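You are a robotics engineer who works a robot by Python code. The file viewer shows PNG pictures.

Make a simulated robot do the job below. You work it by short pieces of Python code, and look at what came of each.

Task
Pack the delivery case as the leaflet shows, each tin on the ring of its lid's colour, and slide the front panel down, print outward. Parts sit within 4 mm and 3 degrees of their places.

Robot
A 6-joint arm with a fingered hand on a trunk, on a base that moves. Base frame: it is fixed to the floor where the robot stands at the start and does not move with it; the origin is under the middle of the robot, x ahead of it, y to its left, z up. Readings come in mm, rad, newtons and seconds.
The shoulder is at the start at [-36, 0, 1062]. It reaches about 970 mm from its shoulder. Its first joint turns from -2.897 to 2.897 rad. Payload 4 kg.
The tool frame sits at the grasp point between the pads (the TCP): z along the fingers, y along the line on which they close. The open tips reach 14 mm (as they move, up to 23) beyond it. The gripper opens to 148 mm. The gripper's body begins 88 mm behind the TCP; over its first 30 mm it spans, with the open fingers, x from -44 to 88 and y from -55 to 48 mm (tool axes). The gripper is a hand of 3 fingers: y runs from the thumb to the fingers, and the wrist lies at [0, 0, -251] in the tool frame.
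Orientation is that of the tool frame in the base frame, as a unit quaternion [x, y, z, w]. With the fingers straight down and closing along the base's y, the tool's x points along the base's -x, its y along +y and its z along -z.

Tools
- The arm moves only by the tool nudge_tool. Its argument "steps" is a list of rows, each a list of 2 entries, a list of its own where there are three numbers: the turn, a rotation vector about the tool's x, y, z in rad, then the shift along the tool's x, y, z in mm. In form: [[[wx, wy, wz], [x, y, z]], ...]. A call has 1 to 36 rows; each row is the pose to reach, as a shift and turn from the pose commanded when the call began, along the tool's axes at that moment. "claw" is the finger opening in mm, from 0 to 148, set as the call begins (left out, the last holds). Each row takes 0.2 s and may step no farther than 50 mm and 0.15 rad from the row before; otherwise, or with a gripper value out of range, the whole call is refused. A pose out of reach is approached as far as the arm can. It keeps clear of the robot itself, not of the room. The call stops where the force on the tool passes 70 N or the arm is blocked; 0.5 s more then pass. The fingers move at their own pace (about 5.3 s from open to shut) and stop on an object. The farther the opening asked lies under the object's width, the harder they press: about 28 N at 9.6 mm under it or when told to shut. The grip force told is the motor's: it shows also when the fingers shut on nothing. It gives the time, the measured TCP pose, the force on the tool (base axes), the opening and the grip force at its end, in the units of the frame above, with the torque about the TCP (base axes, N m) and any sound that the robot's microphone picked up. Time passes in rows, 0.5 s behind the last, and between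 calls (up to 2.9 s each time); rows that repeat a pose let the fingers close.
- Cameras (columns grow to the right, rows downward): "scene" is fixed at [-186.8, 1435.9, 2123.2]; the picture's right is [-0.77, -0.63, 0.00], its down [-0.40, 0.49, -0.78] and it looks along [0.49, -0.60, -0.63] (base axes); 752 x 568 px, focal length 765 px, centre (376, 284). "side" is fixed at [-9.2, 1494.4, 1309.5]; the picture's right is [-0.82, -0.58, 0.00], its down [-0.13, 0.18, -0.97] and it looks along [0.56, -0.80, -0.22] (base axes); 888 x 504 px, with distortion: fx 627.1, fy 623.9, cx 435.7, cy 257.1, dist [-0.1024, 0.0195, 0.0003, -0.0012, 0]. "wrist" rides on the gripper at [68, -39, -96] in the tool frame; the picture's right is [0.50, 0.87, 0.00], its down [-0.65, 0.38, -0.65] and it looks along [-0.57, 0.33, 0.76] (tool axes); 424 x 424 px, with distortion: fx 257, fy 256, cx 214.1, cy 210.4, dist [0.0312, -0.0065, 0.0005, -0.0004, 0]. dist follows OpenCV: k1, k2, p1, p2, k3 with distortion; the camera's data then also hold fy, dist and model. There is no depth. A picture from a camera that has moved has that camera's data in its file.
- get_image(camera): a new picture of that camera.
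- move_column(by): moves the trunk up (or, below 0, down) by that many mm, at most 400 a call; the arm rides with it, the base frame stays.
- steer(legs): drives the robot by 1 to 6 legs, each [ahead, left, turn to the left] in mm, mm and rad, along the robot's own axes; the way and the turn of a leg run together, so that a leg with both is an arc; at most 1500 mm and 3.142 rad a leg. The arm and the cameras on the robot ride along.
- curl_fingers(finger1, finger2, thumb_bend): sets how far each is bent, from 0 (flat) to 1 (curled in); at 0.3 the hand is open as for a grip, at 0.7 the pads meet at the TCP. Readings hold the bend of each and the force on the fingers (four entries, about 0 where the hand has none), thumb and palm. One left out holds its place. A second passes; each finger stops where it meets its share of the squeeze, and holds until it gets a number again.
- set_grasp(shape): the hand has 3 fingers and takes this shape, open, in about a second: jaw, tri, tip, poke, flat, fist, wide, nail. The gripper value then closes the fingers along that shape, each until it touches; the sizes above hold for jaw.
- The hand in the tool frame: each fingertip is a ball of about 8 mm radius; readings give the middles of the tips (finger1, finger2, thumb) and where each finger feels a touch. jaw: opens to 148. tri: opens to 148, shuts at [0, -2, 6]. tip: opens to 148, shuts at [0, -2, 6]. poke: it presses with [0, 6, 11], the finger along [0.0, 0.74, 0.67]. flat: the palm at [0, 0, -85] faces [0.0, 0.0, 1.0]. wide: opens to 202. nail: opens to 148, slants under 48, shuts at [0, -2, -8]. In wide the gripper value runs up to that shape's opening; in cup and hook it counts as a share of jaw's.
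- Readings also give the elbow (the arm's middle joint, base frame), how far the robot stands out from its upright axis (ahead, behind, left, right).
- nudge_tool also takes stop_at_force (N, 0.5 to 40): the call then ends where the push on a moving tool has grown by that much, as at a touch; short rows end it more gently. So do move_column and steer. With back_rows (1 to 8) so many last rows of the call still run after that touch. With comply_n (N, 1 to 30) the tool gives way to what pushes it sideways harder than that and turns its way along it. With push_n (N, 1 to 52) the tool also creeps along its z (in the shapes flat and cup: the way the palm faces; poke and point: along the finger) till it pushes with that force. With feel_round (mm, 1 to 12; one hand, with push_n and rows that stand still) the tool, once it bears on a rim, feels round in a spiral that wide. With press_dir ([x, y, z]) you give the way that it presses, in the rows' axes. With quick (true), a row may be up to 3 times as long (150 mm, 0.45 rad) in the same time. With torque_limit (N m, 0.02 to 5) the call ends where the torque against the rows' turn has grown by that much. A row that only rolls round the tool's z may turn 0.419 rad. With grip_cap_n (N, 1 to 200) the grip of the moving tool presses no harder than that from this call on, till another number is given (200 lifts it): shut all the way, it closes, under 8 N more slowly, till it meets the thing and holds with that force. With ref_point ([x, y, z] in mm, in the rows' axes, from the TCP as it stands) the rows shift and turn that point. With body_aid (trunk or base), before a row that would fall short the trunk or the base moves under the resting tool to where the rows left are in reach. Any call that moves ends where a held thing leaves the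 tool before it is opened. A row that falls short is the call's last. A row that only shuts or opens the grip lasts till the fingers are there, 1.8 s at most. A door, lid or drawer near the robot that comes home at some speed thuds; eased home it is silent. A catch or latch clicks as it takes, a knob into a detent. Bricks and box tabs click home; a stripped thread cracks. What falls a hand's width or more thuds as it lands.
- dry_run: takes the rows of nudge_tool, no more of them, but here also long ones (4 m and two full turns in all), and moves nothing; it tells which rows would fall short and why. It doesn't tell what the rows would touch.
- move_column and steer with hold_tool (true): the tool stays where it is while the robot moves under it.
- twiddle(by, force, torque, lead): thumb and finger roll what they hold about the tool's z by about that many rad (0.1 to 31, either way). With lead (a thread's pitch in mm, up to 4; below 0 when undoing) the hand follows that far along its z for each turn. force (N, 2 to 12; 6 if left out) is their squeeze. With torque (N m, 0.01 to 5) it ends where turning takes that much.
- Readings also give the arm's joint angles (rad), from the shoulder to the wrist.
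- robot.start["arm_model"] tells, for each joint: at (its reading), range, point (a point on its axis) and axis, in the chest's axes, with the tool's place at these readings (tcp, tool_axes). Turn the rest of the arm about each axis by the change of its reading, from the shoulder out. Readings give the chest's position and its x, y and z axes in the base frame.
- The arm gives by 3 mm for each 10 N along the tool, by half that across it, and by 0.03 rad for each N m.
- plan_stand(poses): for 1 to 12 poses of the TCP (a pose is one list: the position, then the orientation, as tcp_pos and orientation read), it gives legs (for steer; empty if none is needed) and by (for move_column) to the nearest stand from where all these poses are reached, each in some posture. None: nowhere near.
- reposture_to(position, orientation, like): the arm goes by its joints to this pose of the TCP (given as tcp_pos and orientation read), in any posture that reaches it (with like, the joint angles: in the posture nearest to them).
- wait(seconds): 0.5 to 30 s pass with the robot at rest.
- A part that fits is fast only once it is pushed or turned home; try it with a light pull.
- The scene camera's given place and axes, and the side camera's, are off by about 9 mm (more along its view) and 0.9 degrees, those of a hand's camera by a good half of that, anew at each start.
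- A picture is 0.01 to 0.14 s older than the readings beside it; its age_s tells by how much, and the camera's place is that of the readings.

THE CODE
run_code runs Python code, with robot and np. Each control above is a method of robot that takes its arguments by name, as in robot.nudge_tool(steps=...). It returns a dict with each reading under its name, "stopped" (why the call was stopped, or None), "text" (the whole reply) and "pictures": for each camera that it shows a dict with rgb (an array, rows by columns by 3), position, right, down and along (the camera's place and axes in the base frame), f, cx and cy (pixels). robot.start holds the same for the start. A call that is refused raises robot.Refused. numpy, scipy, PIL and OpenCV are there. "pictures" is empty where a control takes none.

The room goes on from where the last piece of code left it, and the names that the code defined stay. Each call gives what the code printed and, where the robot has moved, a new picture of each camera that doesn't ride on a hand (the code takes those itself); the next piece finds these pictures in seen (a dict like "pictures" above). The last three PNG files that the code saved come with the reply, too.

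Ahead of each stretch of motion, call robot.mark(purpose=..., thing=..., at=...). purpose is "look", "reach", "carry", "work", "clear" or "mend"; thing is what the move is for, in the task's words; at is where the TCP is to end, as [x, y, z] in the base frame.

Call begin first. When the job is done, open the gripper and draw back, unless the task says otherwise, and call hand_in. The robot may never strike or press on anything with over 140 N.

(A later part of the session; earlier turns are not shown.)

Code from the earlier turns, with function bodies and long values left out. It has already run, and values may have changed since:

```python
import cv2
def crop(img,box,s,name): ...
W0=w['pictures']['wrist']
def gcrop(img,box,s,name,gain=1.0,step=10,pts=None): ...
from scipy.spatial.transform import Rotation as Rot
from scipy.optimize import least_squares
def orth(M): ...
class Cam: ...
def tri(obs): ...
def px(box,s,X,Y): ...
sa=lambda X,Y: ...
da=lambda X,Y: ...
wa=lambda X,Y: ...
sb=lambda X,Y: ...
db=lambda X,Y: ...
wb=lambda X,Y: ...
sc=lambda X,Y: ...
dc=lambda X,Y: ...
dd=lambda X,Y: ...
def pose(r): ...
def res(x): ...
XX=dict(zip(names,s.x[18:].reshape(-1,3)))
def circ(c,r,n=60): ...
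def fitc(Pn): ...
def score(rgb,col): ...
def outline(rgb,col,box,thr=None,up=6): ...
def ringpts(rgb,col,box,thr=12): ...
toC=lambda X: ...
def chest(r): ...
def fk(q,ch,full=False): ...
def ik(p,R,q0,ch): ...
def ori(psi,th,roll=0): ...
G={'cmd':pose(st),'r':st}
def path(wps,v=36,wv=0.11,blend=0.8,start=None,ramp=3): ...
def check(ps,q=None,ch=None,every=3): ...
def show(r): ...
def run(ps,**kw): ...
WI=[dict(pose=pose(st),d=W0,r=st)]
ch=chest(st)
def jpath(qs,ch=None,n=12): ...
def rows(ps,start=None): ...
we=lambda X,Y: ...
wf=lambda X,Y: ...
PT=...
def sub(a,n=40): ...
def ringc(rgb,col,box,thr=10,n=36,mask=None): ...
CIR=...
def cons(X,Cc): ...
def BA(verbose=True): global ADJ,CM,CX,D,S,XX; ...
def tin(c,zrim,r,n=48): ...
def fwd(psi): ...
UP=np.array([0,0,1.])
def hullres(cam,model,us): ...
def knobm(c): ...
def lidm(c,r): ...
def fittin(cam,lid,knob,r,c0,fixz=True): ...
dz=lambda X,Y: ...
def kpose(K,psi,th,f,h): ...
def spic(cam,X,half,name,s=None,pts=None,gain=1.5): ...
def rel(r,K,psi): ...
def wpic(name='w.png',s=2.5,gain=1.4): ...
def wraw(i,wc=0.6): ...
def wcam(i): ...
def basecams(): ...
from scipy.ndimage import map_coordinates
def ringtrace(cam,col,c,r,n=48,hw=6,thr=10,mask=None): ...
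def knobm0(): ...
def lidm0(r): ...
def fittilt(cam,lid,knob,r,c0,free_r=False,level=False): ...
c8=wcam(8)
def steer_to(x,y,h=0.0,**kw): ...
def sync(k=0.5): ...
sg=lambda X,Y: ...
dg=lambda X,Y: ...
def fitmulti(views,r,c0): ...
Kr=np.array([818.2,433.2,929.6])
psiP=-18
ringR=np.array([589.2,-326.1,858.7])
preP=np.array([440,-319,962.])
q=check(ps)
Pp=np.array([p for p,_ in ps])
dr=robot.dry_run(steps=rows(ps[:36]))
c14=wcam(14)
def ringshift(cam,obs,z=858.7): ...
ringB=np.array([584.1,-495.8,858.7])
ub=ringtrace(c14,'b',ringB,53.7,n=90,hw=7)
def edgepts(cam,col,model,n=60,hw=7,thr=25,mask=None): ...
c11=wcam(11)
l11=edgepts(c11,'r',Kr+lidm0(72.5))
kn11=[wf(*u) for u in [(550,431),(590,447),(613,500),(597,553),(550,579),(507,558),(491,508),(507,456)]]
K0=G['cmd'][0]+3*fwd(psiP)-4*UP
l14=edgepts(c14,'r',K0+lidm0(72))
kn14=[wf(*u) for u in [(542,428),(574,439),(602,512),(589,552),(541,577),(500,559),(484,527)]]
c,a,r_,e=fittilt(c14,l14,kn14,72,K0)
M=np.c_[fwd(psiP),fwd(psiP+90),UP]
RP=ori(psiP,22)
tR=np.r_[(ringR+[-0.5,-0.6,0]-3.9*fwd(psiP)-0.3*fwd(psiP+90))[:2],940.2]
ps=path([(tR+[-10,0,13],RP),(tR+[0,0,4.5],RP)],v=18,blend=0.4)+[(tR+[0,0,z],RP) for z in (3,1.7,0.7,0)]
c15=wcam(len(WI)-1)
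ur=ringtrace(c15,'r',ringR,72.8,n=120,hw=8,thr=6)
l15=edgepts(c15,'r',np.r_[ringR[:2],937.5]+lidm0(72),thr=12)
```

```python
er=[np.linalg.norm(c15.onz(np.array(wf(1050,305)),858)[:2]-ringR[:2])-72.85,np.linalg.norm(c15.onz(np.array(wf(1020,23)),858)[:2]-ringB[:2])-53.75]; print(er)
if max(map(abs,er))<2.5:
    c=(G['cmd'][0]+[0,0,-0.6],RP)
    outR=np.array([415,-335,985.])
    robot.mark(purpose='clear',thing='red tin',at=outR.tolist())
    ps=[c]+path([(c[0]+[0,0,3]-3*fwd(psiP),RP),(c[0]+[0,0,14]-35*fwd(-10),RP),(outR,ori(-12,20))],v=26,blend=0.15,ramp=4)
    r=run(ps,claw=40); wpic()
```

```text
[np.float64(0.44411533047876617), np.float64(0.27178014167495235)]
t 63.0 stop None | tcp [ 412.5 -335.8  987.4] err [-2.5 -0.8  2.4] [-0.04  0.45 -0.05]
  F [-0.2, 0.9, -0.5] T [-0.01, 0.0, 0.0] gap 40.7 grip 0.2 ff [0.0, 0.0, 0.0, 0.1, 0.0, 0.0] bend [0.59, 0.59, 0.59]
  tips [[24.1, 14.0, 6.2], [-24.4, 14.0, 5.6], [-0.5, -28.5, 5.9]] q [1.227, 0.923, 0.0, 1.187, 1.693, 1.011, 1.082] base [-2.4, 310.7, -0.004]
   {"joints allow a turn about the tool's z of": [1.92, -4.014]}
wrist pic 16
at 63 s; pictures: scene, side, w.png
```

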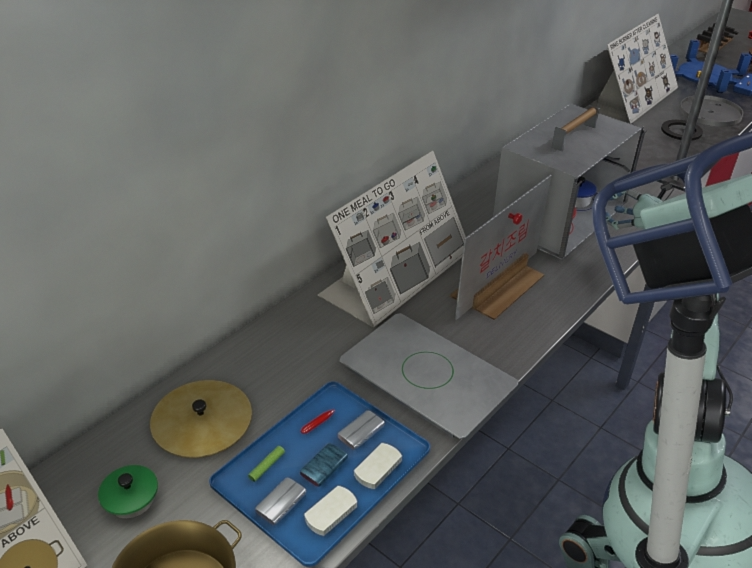

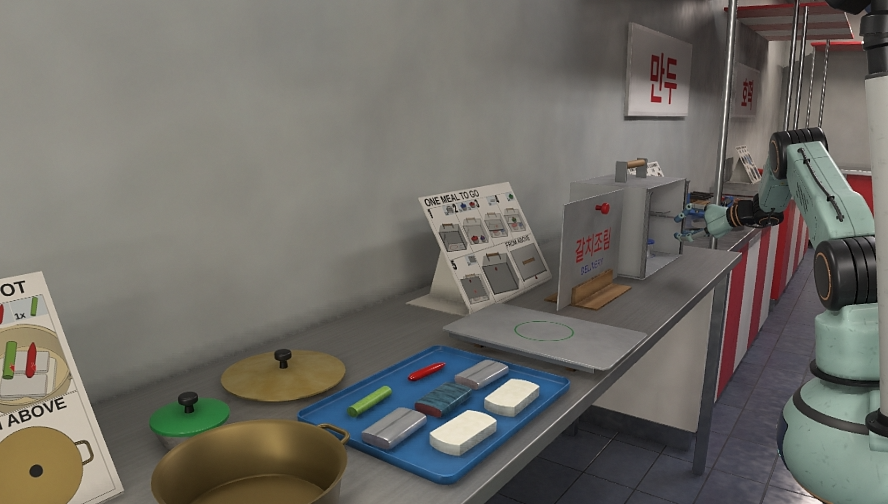

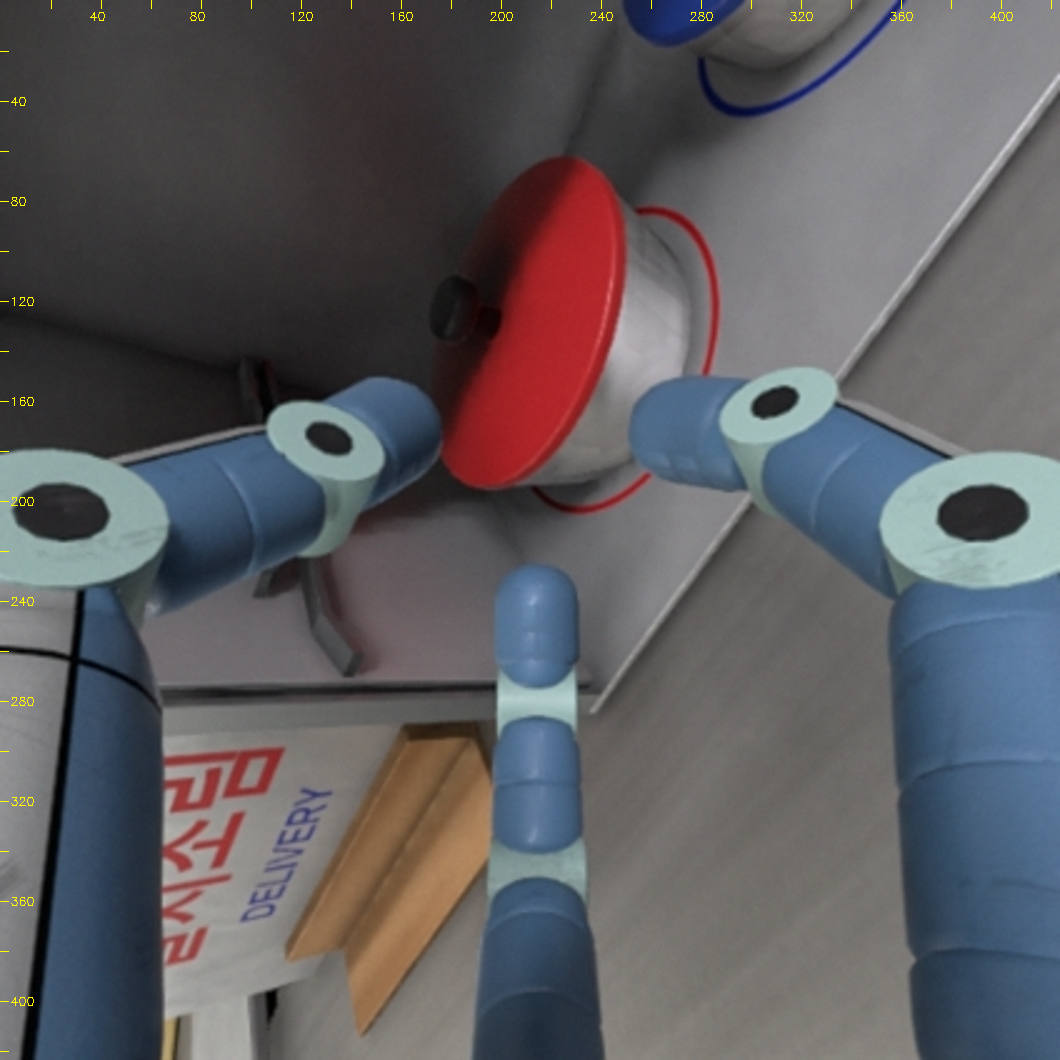

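```python
sync(0.4); WI[16]['cmd']=G['cmd']; WI[16]['wc']=0.8
c16=wcam(16)
ub=ringtrace(c16,'b',ringB,53.7,n=90,hw=7); ur=ringtrace(c16,'r',ringR,72.8,n=120,hw=5,thr=10)
sh,e=ringshift(c16,[(ub,ringB,53.75),(ur,ringR,72.85)]); print(len(ub),len(ur),sh,e)
CIR['ring_b']['obs']['W16']=ub[::2]; CIR['ring_r']['obs']['W16']=ur[::2]
CIR['ring_b']['obs']['W14']=ringtrace(c14,'b',ringB,53.7,n=60,hw=7); CIR['ring_r']['obs']['W14']=ringtrace(c14,'r',ringR,72.8,n=90,hw=5,thr=6,mask=lambda u:u[1]<130 and u[0]<258)
l16=edgepts(c16,'r',np.r_[ringR[:2],937.5]+lidm0(72),thr=15,hw=5); kn16=[wf(*u) for u in [(458,275),(437,292),(429,320),(449,342),(476,297)]]
c,a,_,e=fittilt(c16,l16,kn16,72,np.r_[ringR[:2],937.5],level=True); print(len(l16),c-sh,'offset',(c-sh-ringR)[:2],e)
gcrop(c16.rgb,(60,125,260,300),6,'a.png',2.2)
gcrop(c14.rgb,(60,140,220,330),6,'b.png',2.2)
gcrop(W0['rgb'],(160,150,230,260),10,'c.png',1.8,step=5)
```

```text
28 54 [ 0.55  0.45 -1.04] 0.0970317190878018
58 [ 588.28 -327.85  937.71] offset [-0.92 -1.75] 0.586356157267848
at 63 s; pictures: a.png, b.png, c.png
```

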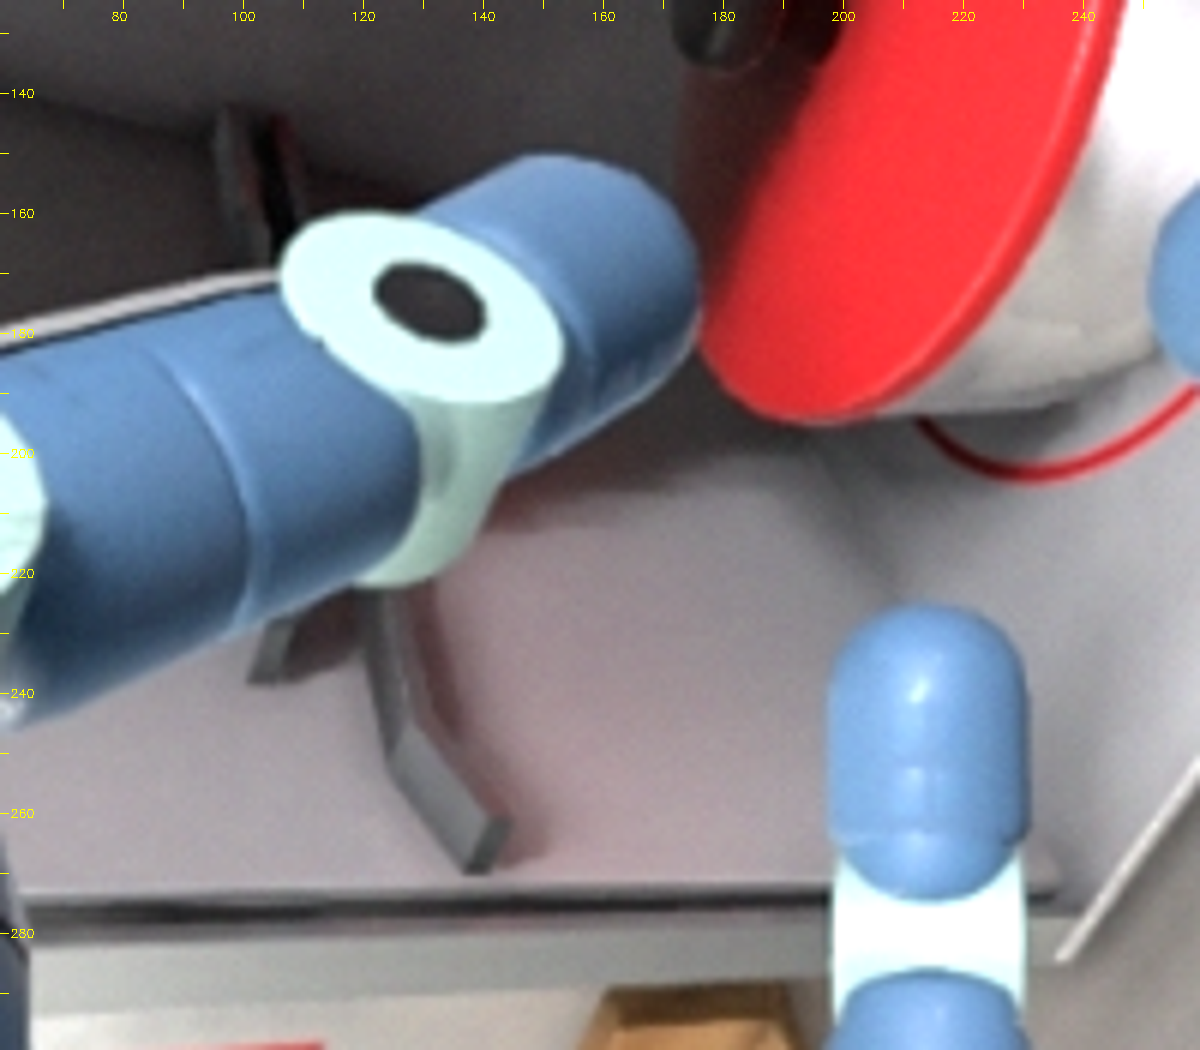

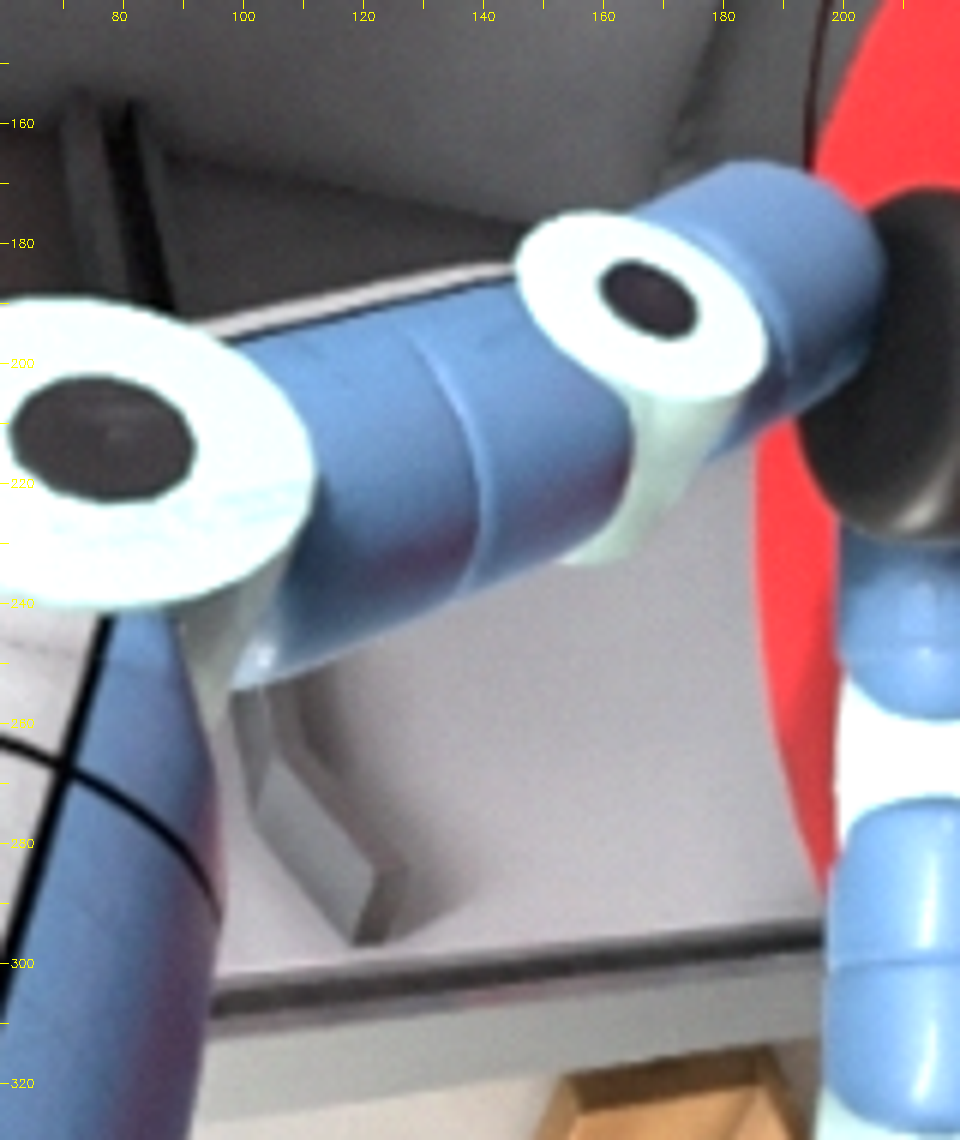

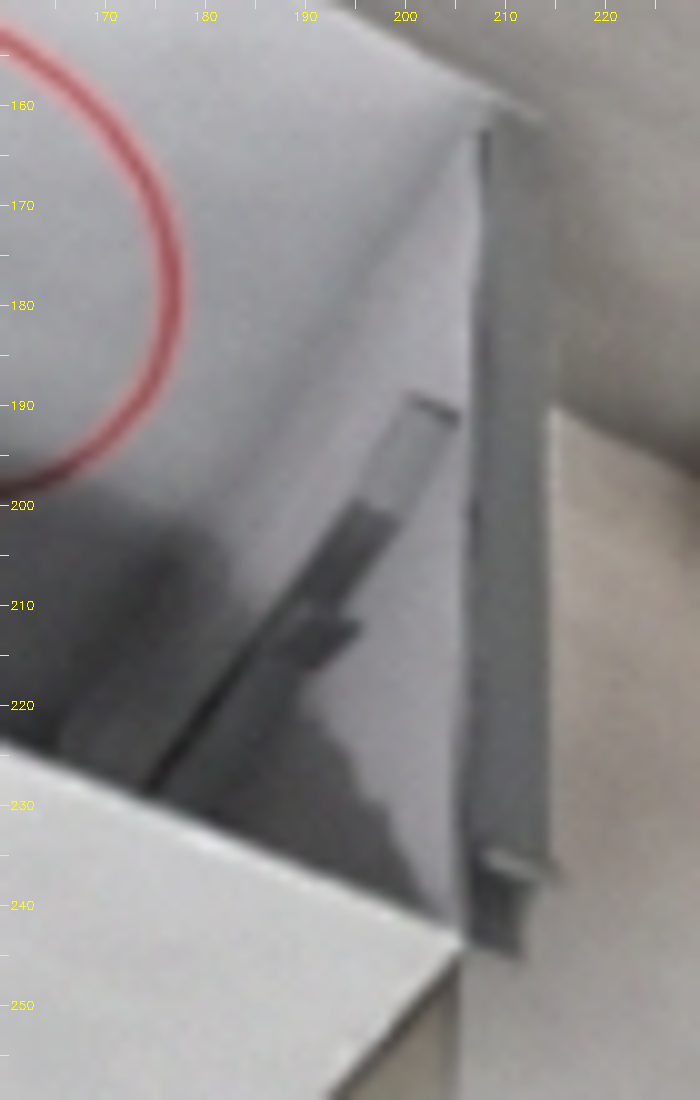

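```python
a16=lambda X,Y:px((60,125),6,X,Y); a14=lambda X,Y:px((60,140),6,X,Y); a9=lambda X,Y:px((50,220),6,X,Y); a0=lambda X,Y:px((160,150),10,X,Y)
PT['runA']={'W16':a16(465,873),'W14':a14(353,944),'W9':a9(274,770),'W0':a0(458,424)}
PT['runB']={'W16':a16(491,821),'W14':a14(377,876),'W9':a9(294,728),'W0':a0(406,400)}
PT['runC']={'W16':a16(389,775),'W14':a14(251,819),'W9':a9(207,668),'W0':a0(400,523)}
PT['runD']={'W16':a16(412,722),'W14':a14(274,750),'W9':a9(225,620),'W0':a0(354,496)}
PT['upA']={'W16':a16(247,684),'W0':a0(362,628)}
PT['in_BR']={'W8':wf(639,183),'W7':wf(513,45)}
PT['stand_FL']['W16']=wf(358,1036)
CIR['ring_b']['obs']['W8']=ringtrace(c8,'b',ringB,53.7,n=90,hw=8,mask=lambda u:u[0]>355 and u[1]<190 or (u[1]>309 and 310<u[0]<338)); CIR['ring_r']['obs']['W8']=ringtrace(c8,'r',ringR,72.8,hw=8)
PT['green_knob']['W10']=wf(202,716)
PT['red_knob2']={'S':sg(293,359),'D':dg(314,389),'W10':wf(686,72),'W11':wf(552,505)}
BA(False)
for k in XX: print(k,XX[k],{c:round(float(np.linalg.norm(CM[c].proj(XX[k])-u)),1) for c,u in PT[k].items()})
print(CX)
print('BL inner',CM['W8'].onz(np.array(wf(336,892)),858.3))
print('floor front edge',CM['W16'].onz([wf(1058,78),wf(840,368),wf(745,500),a16(1058,958)],858.3),CM['W9'].onz([wf(1025,0),wf(800,360),wf(580,718)],858.3))
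print('shelf near edge',CM['W2'].onz([wf(353,5),wf(361,360),wf(364,686),wf(346,690),wf(240,622)],880),CM['W1'].onz([we(319,5),we(322,795),we(305,808),we(180,862)],880))
print('shelf far edge',CM['W2'].onz([wf(104,10),wf(139,430)],880),CM['W1'].onz([wf(173,10),wf(203,420)],880),CM['W10'].onz([wf(719,762),wf(748,733),wf(890,721),wf(776,1058)],880))
print('table edge',CM['W2'].onz([wf(392,632),wf(492,678),wf(720,763),wf(905,857)],850),CM['W1'].onz([wf(410,515),wf(640,571),wf(900,632)],850))
```

```text
cost 82.72470416260936 rb 8.554321077359244
[[ 0.18 -3.28 -0.93 -0.08  0.4  -0.65]
 [ 2.64  0.51  3.1  -0.26  0.07 -0.15]
 [-0.05 -1.97  7.01  0.26  0.11  0.15]]
[[-0.29  0.29  0.3  -0.04  0.01 -0.03]
 [-0.01  0.03  0.17 -0.04 -0.04  0.02]
 [-0.14  0.02 -0.15 -0.01 -0.05 -0.04]
 [-0.    0.    0.    0.    0.   -0.  ]
 [ 0.32 -0.21 -0.22  0.08  0.07  0.03]
 [-0.   -0.   -0.   -0.    0.    0.  ]
 [ 0.18 -0.1  -0.03  0.04  0.06  0.04]
 [ 0.14 -0.11 -0.07  0.07  0.04  0.05]
 [ 0.22 -0.06  0.05 -0.02  0.03 -0.06]
 [-0.04  0.22  0.43 -0.06 -0.    0.01]
 [ 0.16  0.13  0.07 -0.01 -0.01  0.06]
 [-0.19 -0.13 -0.    0.01 -0.02 -0.  ]
 [-0.    0.   -0.    0.   -0.   -0.  ]
 [-0.    0.   -0.   -0.   -0.    0.  ]
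 [-0.25  0.24 -0.08 -0.03 -0.08 -0.09]
 [-0.    0.   -0.    0.   -0.    0.  ]
 [-0.1  -0.34 -0.38  0.02 -0.01  0.02]]
case_top_FL [ 485.91 -213.93 1108.36] {'S': 0.7, 'D': 0.2, 'W0': 0.6}
case_top_BL [ 714.05 -222.22 1108.47] {'S': 0.5, 'D': 0.2, 'W0': 0.2}
case_top_FR [ 471.24 -579.33 1108.51] {'S': 0.7, 'D': 0.3}
case_floor_FR [ 466.49 -577.41  858.51] {'S': 0.4, 'D': 0.6, 'W0': 0.6}
panel_TL [ 550.74  192.55 1107.54] {'S': 0.3, 'D': 0.4, 'W0': 0.6}
panel_TR [ 541.83 -184.51 1107.45] {'S': 0.2, 'D': 0.5, 'W0': 0.4}
panel_BL [556.58 187.9  853.17] {'S': 0.1, 'D': 0.1}
panel_knob [ 523.06    4.55 1077.44] {'S': 0.0, 'D': 0.1, 'W0': 0.1}
stand_FR [ 477.83 -113.9   854.59] {'S': 0.2, 'W0': 0.2}
stand_FL [484.66 125.94 854.66] {'S': 0.3, 'D': 1.0, 'W0': 0.8, 'W1': 0.4, 'W2': 0.2, 'W4': 0.2, 'W6': 0.0, 'W16': 1.0}
blue_knob [405.92 156.09 925.1 ] {'S': 0.2, 'D': 0.2, 'W0': 1.0, 'W1': 0.2}
red_knob [784.61 488.64 932.91] {'S': 0.3, 'D': 0.4, 'W0': 0.3}
green_knob [ 743.53 1032.15  913.27] {'S': 0.2, 'D': 0.2, 'W10': 0.6}
leaf_TL [ 846.29  342.69 1114.2 ] {'S': 0.1, 'D': 0.2, 'W0': 0.2}
leaf_TR [ 841.68  -78.61 1114.25] {'S': 0.2, 'D': 0.4, 'W0': 0.4}
shelf_a [668.92 504.2  880.09] {'S': 0.4, 'D': 0.4, 'W0': 0.9}
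shelf_b [663.79 282.98 880.27] {'S': 0.9, 'D': 0.8}
shelf_c [313.94 292.4  879.8 ] {'S': 0.7, 'D': 0.6, 'W1': 0.6}
shelf_d [319.26 516.83 880.23] {'S': 0.3, 'D': 0.3}
runA [ 484.23 -219.02  972.44] {'W16': 0.1, 'W14': 0.3, 'W9': 0.5, 'W0': 0.2}
runB [ 483.68 -230.04  972.35] {'W16': 0.2, 'W14': 0.2, 'W9': 0.0, 'W0': 0.4}
runC [ 504.14 -219.8   980.67] {'W16': 0.8, 'W14': 0.6, 'W9': 0.4, 'W0': 1.0}
runD [ 504.59 -230.32  980.14] {'W16': 0.9, 'W14': 0.5, 'W9': 0.2, 'W0': 0.4}
upA [ 521.07 -220.42  999.04] {'W16': 0.1, 'W0': 0.3}
in_BR [ 704.16 -584.08  857.44] {'W8': 0.7, 'W7': 1.2}
red_knob2 [817.53 432.61 929.91] {'S': 0.5, 'D': 0.3, 'W10': 0.5, 'W11': 0.3}
{'ring_g': array([491.99, 398.61, 880.29,  57.4 ]), 'ring_r': array([ 589.21, -326.07,  858.5 ,   72.8 ]), 'ring_b': array([ 584.17, -495.76,  858.54,   53.76]), 'lid_b': array([406.19, 156.96, 897.46,  52.74])}
BL inner [ 713.78 -223.4   858.3 ]
floor front edge [[ 466.97 -463.8   858.3 ]
 [ 470.36 -378.32  858.3 ]
 [ 471.21 -324.73  858.3 ]
 [ 474.49 -206.48  858.3 ]] [[ 464.87 -562.72  858.3 ]
 [ 466.61 -465.25  858.3 ]
 [ 469.04 -301.91  858.3 ]]
shelf near edge [[551.82 285.79 880.  ]
 [443.42 287.83 880.  ]
 [318.11 291.51 880.  ]
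 [312.14 304.5  880.  ]
 [317.71 399.11 880.  ]] [[534.44 285.11 880.  ]
 [319.02 290.83 880.  ]
 [313.27 299.75 880.  ]
 [278.75 377.73 880.  ]]
shelf far edge [[619.99 504.51 880.  ]
 [407.63 516.94 880.  ]] [[621.34 508.13 880.  ]
 [372.94 515.51 880.  ]] [[665.76 504.35 880.  ]
 [672.53 492.55 880.  ]
 [671.71 454.17 880.  ]
 [597.07 506.53 880.  ]]
table edge [[326.75 314.28 850.  ]
 [324.83 250.28 850.  ]
 [328.48 156.28 850.  ]
 [324.17 108.45 850.  ]] [[327.43 322.68 850.  ]
 [324.44 171.04 850.  ]
 [323.39  76.14 850.  ]]
at 63 s; pictures: none, as the robot has not moved
```

```python
print('back wall',CM['W1'].onz([wf(140,620),wf(400,790),wf(740,1020)],0),'cabinet?',CM['W1'].onz([wf(296,797),wf(455,930)],0))
yawC=-1.55; exC=fwd(yawC); eyC=fwd(yawC+90); BK=np.array([709.0,-403.75,0])  # back wall centre
toC=lambda X:(np.array(X)-BK)@np.c_[exC,eyC,UP]
frC=lambda v:BK+np.c_[exC,eyC,UP]@np.array(v,float)
for k in ('runA','runB','runC','runD','upA','in_BR','case_top_FL','case_top_FR','case_floor_FR'): print(k,toC(XX[k]))
print(toC(ringB),toC(ringR))
yawS=-1.5; SC=np.array([492.0,398.6,880.2])
def shelf_tcp(cen,psi,off=(-122,-46,8),th=0): return (np.array(cen)+off[0]*fwd(psi)+off[1]*fwd(psi+90)+off[2]*UP,ori(psi,th))
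def shelf_corners(p,R,off=(-122,-46,8)):
    psi=np.degrees(np.arctan2(R[1,2],R[0,2])); c=p-off[0]*fwd(psi)-off[1]*fwd(psi+90)
    return np.array([c+a*177.5*fwd(psi)+b*112*fwd(psi+90) for a,b in((1,1),(1,-1),(-1,-1),(-1,1))])[:,:2]
OBST=np.r_[np.linspace([553,192],[543,-185],30),np.linspace([474,-206],[464,-590],30),np.linspace([697,349],[692,-80],20)]
def clear(p,R): 
    h=shelf_corners(p,R).astype(np.float32); return min(-cv2.pointPolygonTest(h,(float(o[0]),float(o[1])),True) for o in OBST)
chS=(ch[0]+[-150,120,0],ch[1])
g0=shelf_tcp(SC,yawS)
q0,e=ik(*g0,[-0.6,0.6,0,2.2,0.8,-1.2,0.8],chS); print(q0,e)
print('pre',ik(g0[0]-100*fwd(0),g0[1],q0,chS))
wps=[shelf_tcp(SC+[-10,0,40],yawS),shelf_tcp([400,370,950],-8),shelf_tcp([330,270,975],-25),shelf_tcp([305,100,985],-48),shelf_tcp([300,-120,990],-72),shelf_tcp([325,-330,990],-88),shelf_tcp([340,-394,990],-91.5),shelf_tcp([460,-397,985],-91.5)]
ps=path(wps,start=g0,v=28,wv=0.07); check(ps,q0,chS); print([round(clear(*p)) for p in ps])
```

```text
back wall [[-784.71 3708.57    0.  ]
 [-778.06 1497.19    0.  ]
 [-776.99  419.67    0.  ]] cabinet? [[-1095.65  2141.71     0.  ]
 [-1104.41  1245.18     0.  ]]
runA [-229.68  178.59  972.44]
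runB [-229.94  167.55  972.35]
runC [-209.76  178.34  980.67]
runD [-209.02  167.84  980.14]
upA [-192.82  178.17  999.04]
in_BR [   0.03 -180.39  857.44]
case_top_FL [-228.15  183.72 1108.36]
case_top_FR [-232.93 -181.95 1108.51]
case_floor_FR [-237.72 -180.15  858.51]
[-122.36  -95.39  858.7 ] [-121.86   74.38  858.7 ]
[-0.64  0.86  0.    2.09  0.66 -1.58  3.  ] 7.9809092110128494
pre (array([-0.83,  0.81,  0.  ,  2.26,  0.88, -1.67,  3.  ]), np.float64(40.00476065124779))
0 [367. 356. 893.] [-0.64  0.84  0.    2.1   0.67 -1.58  3.  ] e7.4 dq0.01 elb [  93.  303. 1236.] wr [119. 366. 895.]
1 [363. 356. 905.] [-0.65  0.81  0.    2.13  0.67 -1.58  3.  ] e5.6 dq0.03 elb [  87.  300. 1248.] wr [114. 366. 908.]
2 [352. 354. 923.] [-0.68  0.76  0.    2.17  0.7  -1.58  3.  ] e3.8 dq0.05 elb [  76.  298. 1265.] wr [103. 366. 925.]
3 [331. 351. 937.] [-0.72  0.72  0.    2.23  0.77 -1.6   3.  ] e4.8 dq0.07 elb [  62.  300. 1280.] wr [ 82. 369. 939.]
4 [306. 347. 946.] [-0.78  0.68  0.    2.28  0.87 -1.62  3.  ] e7.8 dq0.09 elb [  47.  306. 1292.] wr [ 59. 375. 951.]
5 [282. 341. 955.] [-0.84  0.65  0.    2.32  0.97 -1.64  3.  ] e10.8 dq0.10 elb [  32.  310. 1302.] wr [ 37. 381. 962.]
6 [261. 330. 962.] [-0.89  0.63  0.    2.35  1.08 -1.65  3.  ] e13.3 dq0.11 elb [  19.  313. 1311.] wr [ 19. 386. 971.]
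7 [243. 316. 968.] [-0.93  0.6   0.    2.37  1.19 -1.66  3.  ] e15.2 dq0.11 elb [   8.  314. 1319.] wr [  6. 390. 979.]
8 [226. 302. 974.] [-0.96  0.58  0.    2.39  1.29 -1.67  3.  ] e16.8 dq0.11 elb [  -1.  314. 1326.] wr [ -5. 393. 987.]
9 [211. 286. 979.] [-0.99  0.56  0.    2.4   1.39 -1.68  3.  ] e18.1 dq0.10 elb [  -8.  313. 1332.] wr [-13. 394. 994.]
10 [201. 269. 983.] [-0.99  0.55  0.    2.41  1.46 -1.68  3.  ] e19.2 dq0.07 elb [ -11.  309. 1336.] wr [-15. 393. 999.]
11 [197. 249. 986.] [-0.97  0.53  0.    2.42  1.51 -1.68  3.  ] e20.0 dq0.05 elb [  -9.  303. 1339.] wr [  -9.  388. 1002.]
12 [195. 228. 987.] [-0.94  0.52  0.    2.42  1.55 -1.68  3.  ] e20.5 dq0.04 elb [  -5.  296. 1341.] wr [  -1.  382. 1004.]
13 [193. 207. 989.] [-0.9   0.51  0.    2.42  1.58 -1.68  3.  ] e20.7 dq0.04 elb [  -1.  289. 1343.] wr [   8.  374. 1006.]
14 [192. 186. 991.] [-0.86  0.5   0.    2.43  1.61 -1.68  3.  ] e20.6 dq0.04 elb [   4.  281. 1344.] wr [  18.  366. 1008.]
15 [191. 164. 992.] [-0.82  0.49  0.    2.43  1.64 -1.68  3.  ] e20.2 dq0.05 elb [   9.  271. 1346.] wr [  30.  355. 1009.]
16 [193. 139. 993.] [-0.75  0.48  0.    2.43  1.64 -1.67  3.  ] e19.6 dq0.06 elb [  17.  260. 1347.] wr [  45.  340. 1010.]
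17 [197. 112. 994.] [-0.68  0.47  0.    2.43  1.63 -1.66  3.  ] e18.2 dq0.08 elb [  25.  246. 1347.] wr [  62.  322. 1009.]
18 [202.  84. 995.] [-0.6   0.46  0.    2.42  1.61 -1.65  3.  ] e16.1 dq0.08 elb [  34.  233. 1346.] wr [  79.  302. 1008.]
19 [206.  57. 996.] [-0.51  0.46  0.    2.41  1.59 -1.64  3.  ] e13.2 dq0.08 elb [  42.  219. 1344.] wr [  96.  282. 1007.]
20 [211.  29. 997.] [-0.43  0.47  0.    2.39  1.57 -1.63  3.  ] e9.4 dq0.08 elb [  51.  205. 1342.] wr [ 113.  260. 1004.]
21 [216.   2. 997.] [-0.35  0.48  0.    2.37  1.55 -1.62  3.  ] e4.8 dq0.08 elb [  59.  190. 1338.] wr [ 130.  237. 1001.]
24 [237. -79. 998.] [-0.12  0.51  0.    2.27  1.46 -1.57  2.94] e0.0 dq0.07 elb [  78.  146. 1330.] wr [181. 165. 998.]
27 [ 260. -160.  998.] [ 0.07  0.56  0.    2.1   1.41 -1.51  2.84] e0.0 dq0.06 elb [  92.  103. 1315.] wr [233.  89. 998.]
30 [ 286. -239.  998.] [ 0.22  0.64  0.    1.88  1.38 -1.44  2.71] e0.0 dq0.08 elb [ 107.   63. 1292.] wr [285.  12. 998.]
33 [ 348. -272.  996.] [ 0.25  0.77  0.    1.58  1.41 -1.41  2.53] e0.0 dq0.11 elb [ 130.   47. 1253.] wr [354. -21. 996.]
36 [ 413. -274.  993.] [ 0.23  0.9   0.    1.27  1.46 -1.4   2.36] e0.0 dq0.07 elb [ 154.   47. 1207.] wr [419. -23. 993.]
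37 [ 417. -274.  993.] [ 0.23  0.92  0.    1.24  1.46 -1.4   2.34] e0.0 dq0.02 elb [ 156.   47. 1203.] wr [424. -23. 993.]
[30, 35, 45, 66, 64, 44, 19, 32, 45, 53, 49, 35, 22, 26, 32, 38, 43, 47, 52, 58, 23, 5, 11, 12, 13, 16, 17, 19, 21, 22, 19, 12, -7, -34, -61, -85, -98, -103]
at 63 s; pictures: none, as the robot has not moved
```

```python
wps=[shelf_tcp(SC+[-8,0,42],yawS),shelf_tcp([400,392,950],-8),shelf_tcp([315,290,975],-26),shelf_tcp([280,110,985],-50),shelf_tcp([280,-120,990],-74),shelf_tcp([305,-330,990],-89),shelf_tcp([335,-394,990],-91.5),shelf_tcp([460,-397,985],-91.5)]
ps=path(wps,start=g0,v=28,wv=0.07); print([round(clear(*p)) for p in ps])
allp=[(g0[0]-95*fwd(0),g0[1]),g0]+ps[::2]+[ps[-1]]
for bx,by in [(-60,-60),(-120,-60),(-180,-60),(-120,-130),(-180,-130),(-220,-40)]:
    chS=(ch[0]+[bx+3,by,0],ch[1]); q=np.array([-0.9,0.9,0,1.8,0.9,-1.5,2.8]); Q=[];E=[]
    for p,R in allp:
        q,e=ik(p,R,q,chS); Q.append(q);E.append(e)
    Q=np.array(Q); print(bx,by,round(max(E),1),Q.min(0),Q.max(0))
```

```text
[30, 33, 43, 63, 79, 65, 43, 39, 57, 70, 74, 65, 48, 44, 51, 58, 66, 71, 74, 78, 73, 38, 27, 33, 36, 37, 38, 40, 41, 43, 43, 39, 30, 15, -8, -35, -62, -85, -98, -103]
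-60 -60 13.1 [-1.42  0.49  0.    1.74  1.06 -1.89  2.62] [-0.07  0.98  0.    2.33  2.17 -1.58  3.  ]
-120 -60 0.0 [-1.3   0.55  0.    1.49  0.97 -1.88  2.47] [-0.06  0.99  0.    2.18  2.03 -1.49  2.95]
-180 -60 0.0 [-1.19  0.61  0.    1.18  0.9  -1.85  2.29] [-0.06  1.03  0.    2.01  1.91 -1.4   2.83]
-120 -130 0.0 [-1.33  0.59  0.    1.45  1.04 -1.96  2.46] [-0.18  1.09  0.    2.05  2.09 -1.44  2.88]
-180 -130 0.0 [-1.23  0.66  0.    1.13  0.99 -1.93  2.28] [-0.17  1.13  0.    1.87  1.97 -1.34  2.76]
-220 -40 0.0 [-1.1   0.64  0.    0.91  0.83 -1.81  2.15] [-0.03  1.06  0.    1.94  1.82 -1.34  2.81]
at 63 s; pictures: none, as the robot has not moved
```

```python
def steer_to(x,y,h=0.0,**kw):
    c0=chest(G['r']); bh=np.arctan2(-c0[1][0,1],c0[1][1,1]); b=c0[0]+Rot.from_rotvec([0,0,bh]).apply([62,-1,0])
    d=Rot.from_rotvec([0,0,-bh]).apply([x-b[0],y-b[1],0])
    r=robot.steer(legs=[[float(d[0]),float(d[1]),float(h-bh) if abs(h-bh)>0.03 else 0.0]],**kw); G['r']=r
    c1=chest(r); Rz=c1[1]@c0[1].T
    G['cmd']=(Rz@(G['cmd'][0]-c0[0])+c1[0],Rz@G['cmd'][1])
    if r['stopped']: print(r['text'])
    show(r); sync(0.7); print('chest',r['chest position']); return r
robot.mark(purpose='reach',thing='shelf',at=g0[0].tolist())
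r=steer_to(-170,-60)
chS=chest(r); preS=(np.array([265,357,915.]),ori(yawS,0))
qS,e=ik(*preS,[-1.1,0.9,0,1.9,1.0,-1.6,2.8],chS); print(qS,e)
for p,R in jpath([qS],n=10): print(p,R[:,2])
```

```text
t 67.0 stop None | tcp [ 250.2 -712.7  986.4] err [-1.56 -1.05  0.6 ] [-0.01  0.26 -0.03]
  F [-0.2, 1.0, -0.4] T [-0.01, -0.01, -0.02] gap 40.7 grip 0.1 ff [0.0, 0.0, 0.0, 0.0, 0.0, 0.1] bend [0.59, 0.59, 0.59]
  tips [[24.1, 14.0, 6.2], [-24.4, 14.0, 5.6], [-0.5, -28.5, 5.9]] q [1.227, 0.925, 0.0, 1.185, 1.693, 1.011, 1.084] base [-166.8, -64.3, 0.001]
chest [-229.5, -62.2, 1066.3]
[-1.06  0.91  0.    1.83  1.06 -1.56  2.8 ] 1.2993723170270943e-06
[ 349.12 -628.38  898.52] [ 0.83 -0.15 -0.53]
[ 418.87 -525.19  824.98] [ 0.72 -0.14 -0.68]
[ 461.4  -413.4   769.75] [ 0.61 -0.16 -0.78]
[ 482.06 -300.4   735.29] [ 0.53 -0.23 -0.82]
[ 486.68 -189.01  722.13] [ 0.51 -0.32 -0.8 ]
[478.72 -78.37 729.39] [ 0.57 -0.39 -0.72]
[457.58  33.57 755.15] [ 0.69 -0.41 -0.6 ]
[418.8  146.99 796.87] [ 0.83 -0.36 -0.43]
[356.17 257.82 851.41] [ 0.95 -0.22 -0.23]
[265. 357. 915.] [ 1.   -0.03  0.  ]
at 67 s; pictures: scene, side
```

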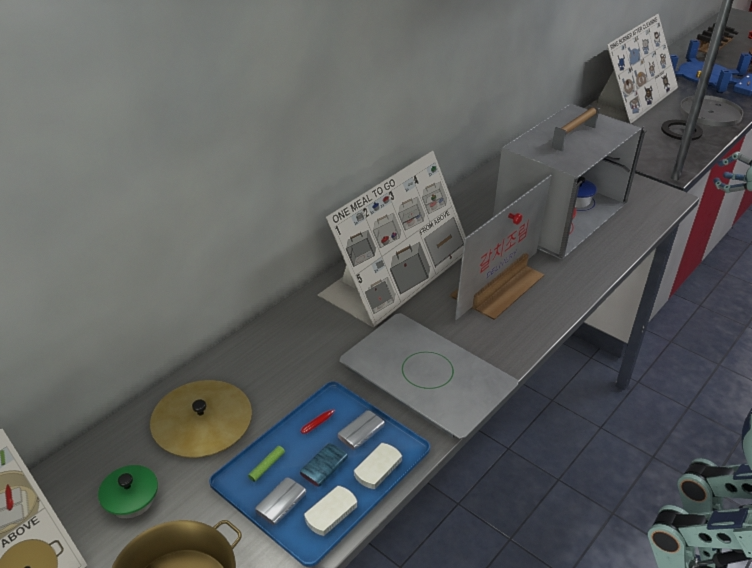

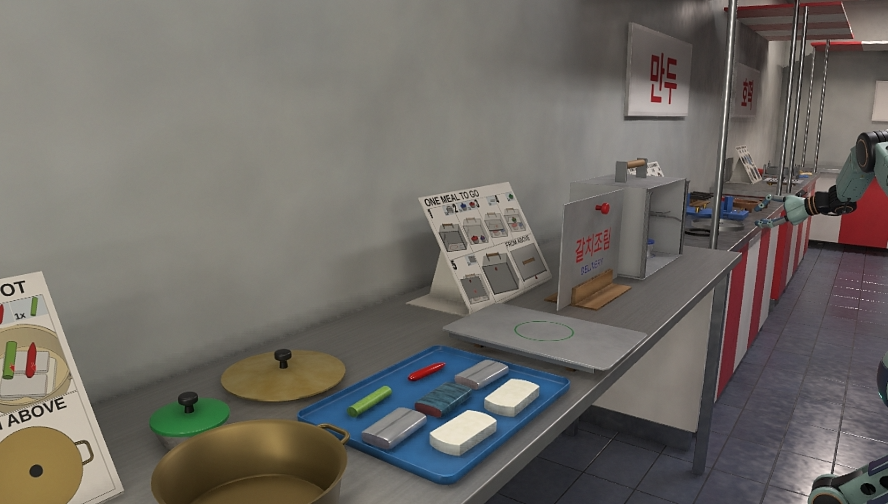

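```python
preS=(np.array([255,357,890.]),ori(yawS,0)); qS,e=ik(*preS,qS,chS)
qa=np.array(G['r']['joint angles']); wp=[]
for u in np.linspace(0,1,25)[1:]:
    q=qa+(qS-qa)*u; b=np.sin(np.pi*u**0.9); q[1]-=0.78*b; q[3]+=0.72*b
    wp.append(fk(q,chS))
wp[-1]=preS
ps=path(wp,v=42,wv=0.12,blend=0.3); print(len(ps)); q=check(ps,every=2)
dr=robot.dry_run(steps=rows(ps[:36])); print(dr['text'])
```

```text
30
0 [ 255. -707.  987.] [1.22 0.91 0.   1.2  1.69 1.   1.09] e0.0 dq0.02 elb [ -57. -361. 1239.] wr [  26. -658. 1076.]
2 [ 287. -661.  994.] [1.14 0.8  0.   1.33 1.67 0.91 1.14] e0.0 dq0.07 elb [ -39. -331. 1270.] wr [  63. -616. 1099.]
4 [ 325. -587.  997.] [1.02 0.65 0.   1.5  1.64 0.78 1.24] e0.0 dq0.08 elb [ -20. -282. 1308.] wr [ 113. -545. 1124.]
6 [ 347. -506.  993.] [0.89 0.52 0.   1.67 1.61 0.63 1.34] e0.0 dq0.08 elb [ -11. -231. 1340.] wr [ 149. -468. 1142.]
8 [ 354. -423.  984.] [0.74 0.39 0.   1.82 1.57 0.46 1.45] e0.0 dq0.08 elb [ -14. -182. 1365.] wr [ 173. -385. 1153.]
10 [ 347. -341.  971.] [0.58 0.28 0.   1.98 1.52 0.28 1.57] e0.0 dq0.10 elb [ -24. -138. 1385.] wr [ 184. -297. 1157.]
12 [ 330. -260.  954.] [0.37 0.19 0.   2.11 1.52 0.04 1.68] e0.0 dq0.12 elb [ -37. -102. 1398.] wr [ 186. -203. 1151.]
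14 [ 319. -179.  938.] [ 0.1   0.17  0.    2.21  1.38 -0.26  1.96] e0.0 dq0.16 elb [ -37.  -72. 1400.] wr [ 183.  -98. 1132.]
16 [331. -97. 928.] [-0.18  0.25  0.    2.22  1.31 -0.57  2.16] e0.0 dq0.15 elb [ -13.  -39. 1387.] wr [ 180.    5. 1101.]
18 [350. -15. 923.] [-0.39  0.37  0.    2.17  1.25 -0.82  2.32] e0.0 dq0.11 elb [  14.    4. 1363.] wr [ 173.   90. 1066.]
20 [358.  68. 917.] [-0.57  0.5   0.    2.11  1.21 -1.01  2.45] e0.0 dq0.09 elb [  31.   53. 1335.] wr [ 156.  164. 1030.]
22 [351. 151. 910.] [-0.72  0.63  0.    2.03  1.17 -1.18  2.57] e0.0 dq0.08 elb [  35.  103. 1304.] wr [128. 230. 993.]
24 [329. 232. 903.] [-0.86  0.76  0.    1.96  1.13 -1.33  2.67] e0.0 dq0.08 elb [  27.  153. 1270.] wr [ 90. 287. 956.]
26 [291. 306. 896.] [-0.98  0.88  0.    1.88  1.1  -1.48  2.77] e0.0 dq0.07 elb [   7.  199. 1236.] wr [ 43. 334. 918.]
28 [259. 351. 891.] [-1.06  0.96  0.    1.83  1.07 -1.57  2.83] e0.0 dq0.03 elb [ -11.  226. 1213.] wr [  9. 360. 893.]
29 [255. 357. 890.] [-1.07  0.97  0.    1.82  1.07 -1.58  2.84] e0.0 dq0.01 elb [ -14.  229. 1210.] wr [  4. 364. 890.]
every row is in reach
fingertips at the last pose, as now bent (base frame): [[259.0, 333.0, 877.0], [260.0, 381.0, 877.0], [260.0, 357.0, 919.0]]
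at 67 s; pictures: scene, side
```

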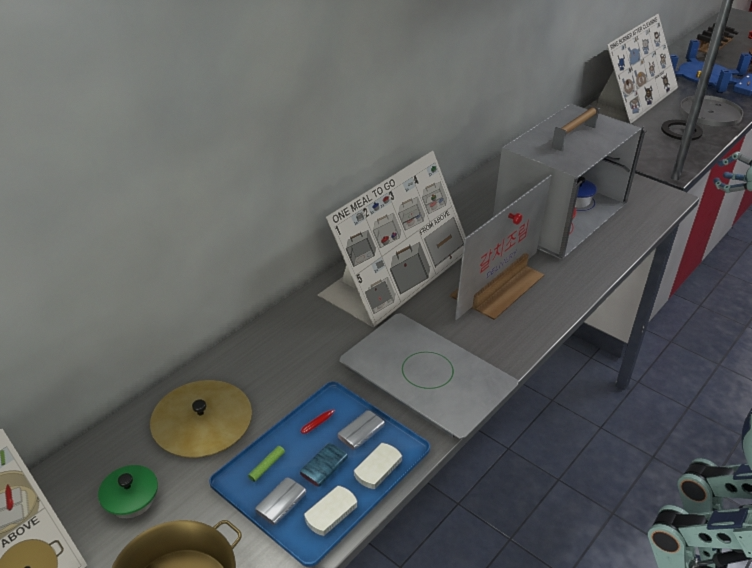

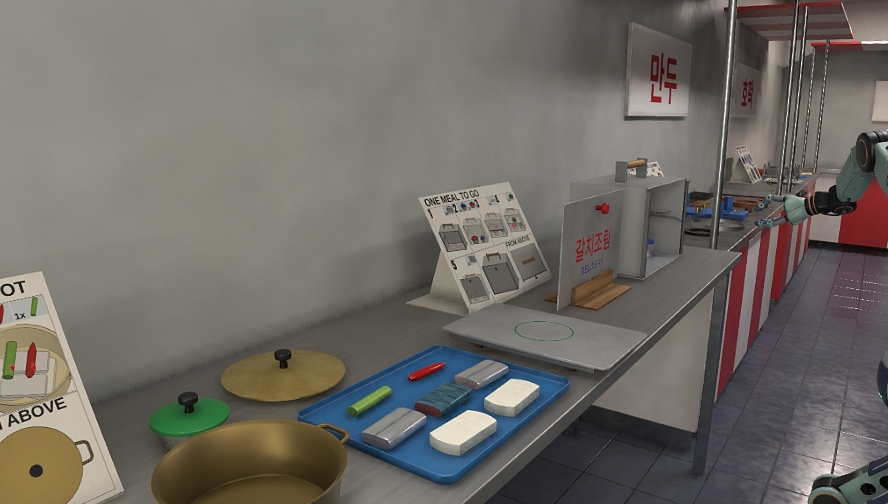

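```python
def sm(u): u=np.clip(u,0,1); return u*u*(3-2*u)
wp2=[(p-[(p[0]-255)*sm((p[1]+200)/350),0,0],R) for p,R in wp]
ps=path(wp2,v=42,wv=0.12,blend=0.3); q=check(ps,every=4)
dr=robot.dry_run(steps=rows(ps)); print(dr['text'])
if 'every row' in dr['text']:
    r=run(ps)
    if not r['stopped']:
        wpic('a.png')
        r=robot.curl_fingers(finger1=0.12,finger2=0.12,thumb_bend=0.9); G['r']=r; show(r); wpic()
        spic('side',preS[0]-[30,0,0],60,'b.png');
```

```text
0 [ 255. -707.  987.] [1.22 0.91 0.   1.2  1.69 1.   1.09] e0.0 dq0.02 elb [ -57. -361. 1239.] wr [  26. -658. 1076.]
4 [ 324. -589.  997.] [1.02 0.66 0.   1.5  1.64 0.78 1.24] e0.0 dq0.08 elb [ -20. -283. 1307.] wr [ 111. -548. 1123.]
8 [ 354. -429.  985.] [0.75 0.4  0.   1.81 1.57 0.48 1.44] e0.0 dq0.08 elb [ -13. -185. 1364.] wr [ 172. -390. 1152.]
12 [ 332. -268.  956.] [0.39 0.2  0.   2.1  1.5  0.07 1.68] e0.0 dq0.12 elb [ -36. -105. 1397.] wr [ 186. -213. 1152.]
16 [ 316. -107.  929.] [-0.15  0.22  0.    2.27  1.29 -0.55  2.17] e0.0 dq0.16 elb [ -24.  -44. 1393.] wr [ 167.   -7. 1105.]
20 [275.  52. 918.] [-0.65  0.4   0.    2.34  1.25 -1.07  2.57] e0.0 dq0.12 elb [  -0.   49. 1360.] wr [  78.  151. 1037.]
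24 [255. 214. 905.] [-0.97  0.7   0.    2.14  1.25 -1.4   2.76] e0.0 dq0.08 elb [  -3.  160. 1292.] wr [ 19. 275. 964.]
28 [255. 350. 891.] [-1.07  0.96  0.    1.84  1.08 -1.57  2.84] e0.0 dq0.05 elb [ -13.  226. 1214.] wr [  4. 360. 894.]
29 [255. 357. 890.] [-1.07  0.97  0.    1.82  1.07 -1.58  2.84] e0.0 dq0.02 elb [ -14.  229. 1210.] wr [  4. 364. 890.]
every row is in reach
fingertips at the last pose, as now bent (base frame): [[259.0, 333.0, 877.0], [260.0, 381.0, 877.0], [260.0, 357.0, 919.0]]
t 73.4 stop None | tcp [253.5 357.6 890.5] err [-1.5  0.6  0.5] [ 0.  -0.  -0.1]
  F [-0.2, 1.0, -0.4] T [-0.01, 0.01, -0.03] gap 40.7 grip 0.1 ff [0.1, 0.0, 0.0, 0.0, 0.0, 0.0] bend [0.59, 0.59, 0.59]
  tips [[24.1, 14.0, 6.2], [-24.4, 14.0, 5.6], [-0.5, -28.5, 5.9]] q [-1.077, 0.974, 0.0, 1.819, 1.075, -1.583, 2.834] base [-166.9, -64.6, 0.001]
   {"joints allow a turn about the tool's z of": [0.175, -5.76]}
wrist pic 17
t 74.6 stop None | tcp [253.7 357.2 890.5] err [-1.3  0.2  0.5] [ 0.  -0.  -0.1]
  F [-0.5, 0.4, -0.2] T [-0.03, 0.04, -0.01] gap 38.5 grip 0.0 ff [0.0, 0.1, 0.0, 0.1, 0.0, 0.1] bend [0.46, 0.46, 0.68]
  tips [[43.6, 24.8, 8.9], [-44.4, 25.4, 8.4], [-0.3, -1.9, -3.0]] q [-1.077, 0.974, 0.0, 1.82, 1.073, -1.583, 2.834] base [-166.9, -64.6, 0.001]
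   {'mean force': [0.37, 0.02, -0.22]}
wrist pic 18
b.png side box (625, 287) s 8
at 75 s; pictures: scene, side, a.png, w.png, b.png
```

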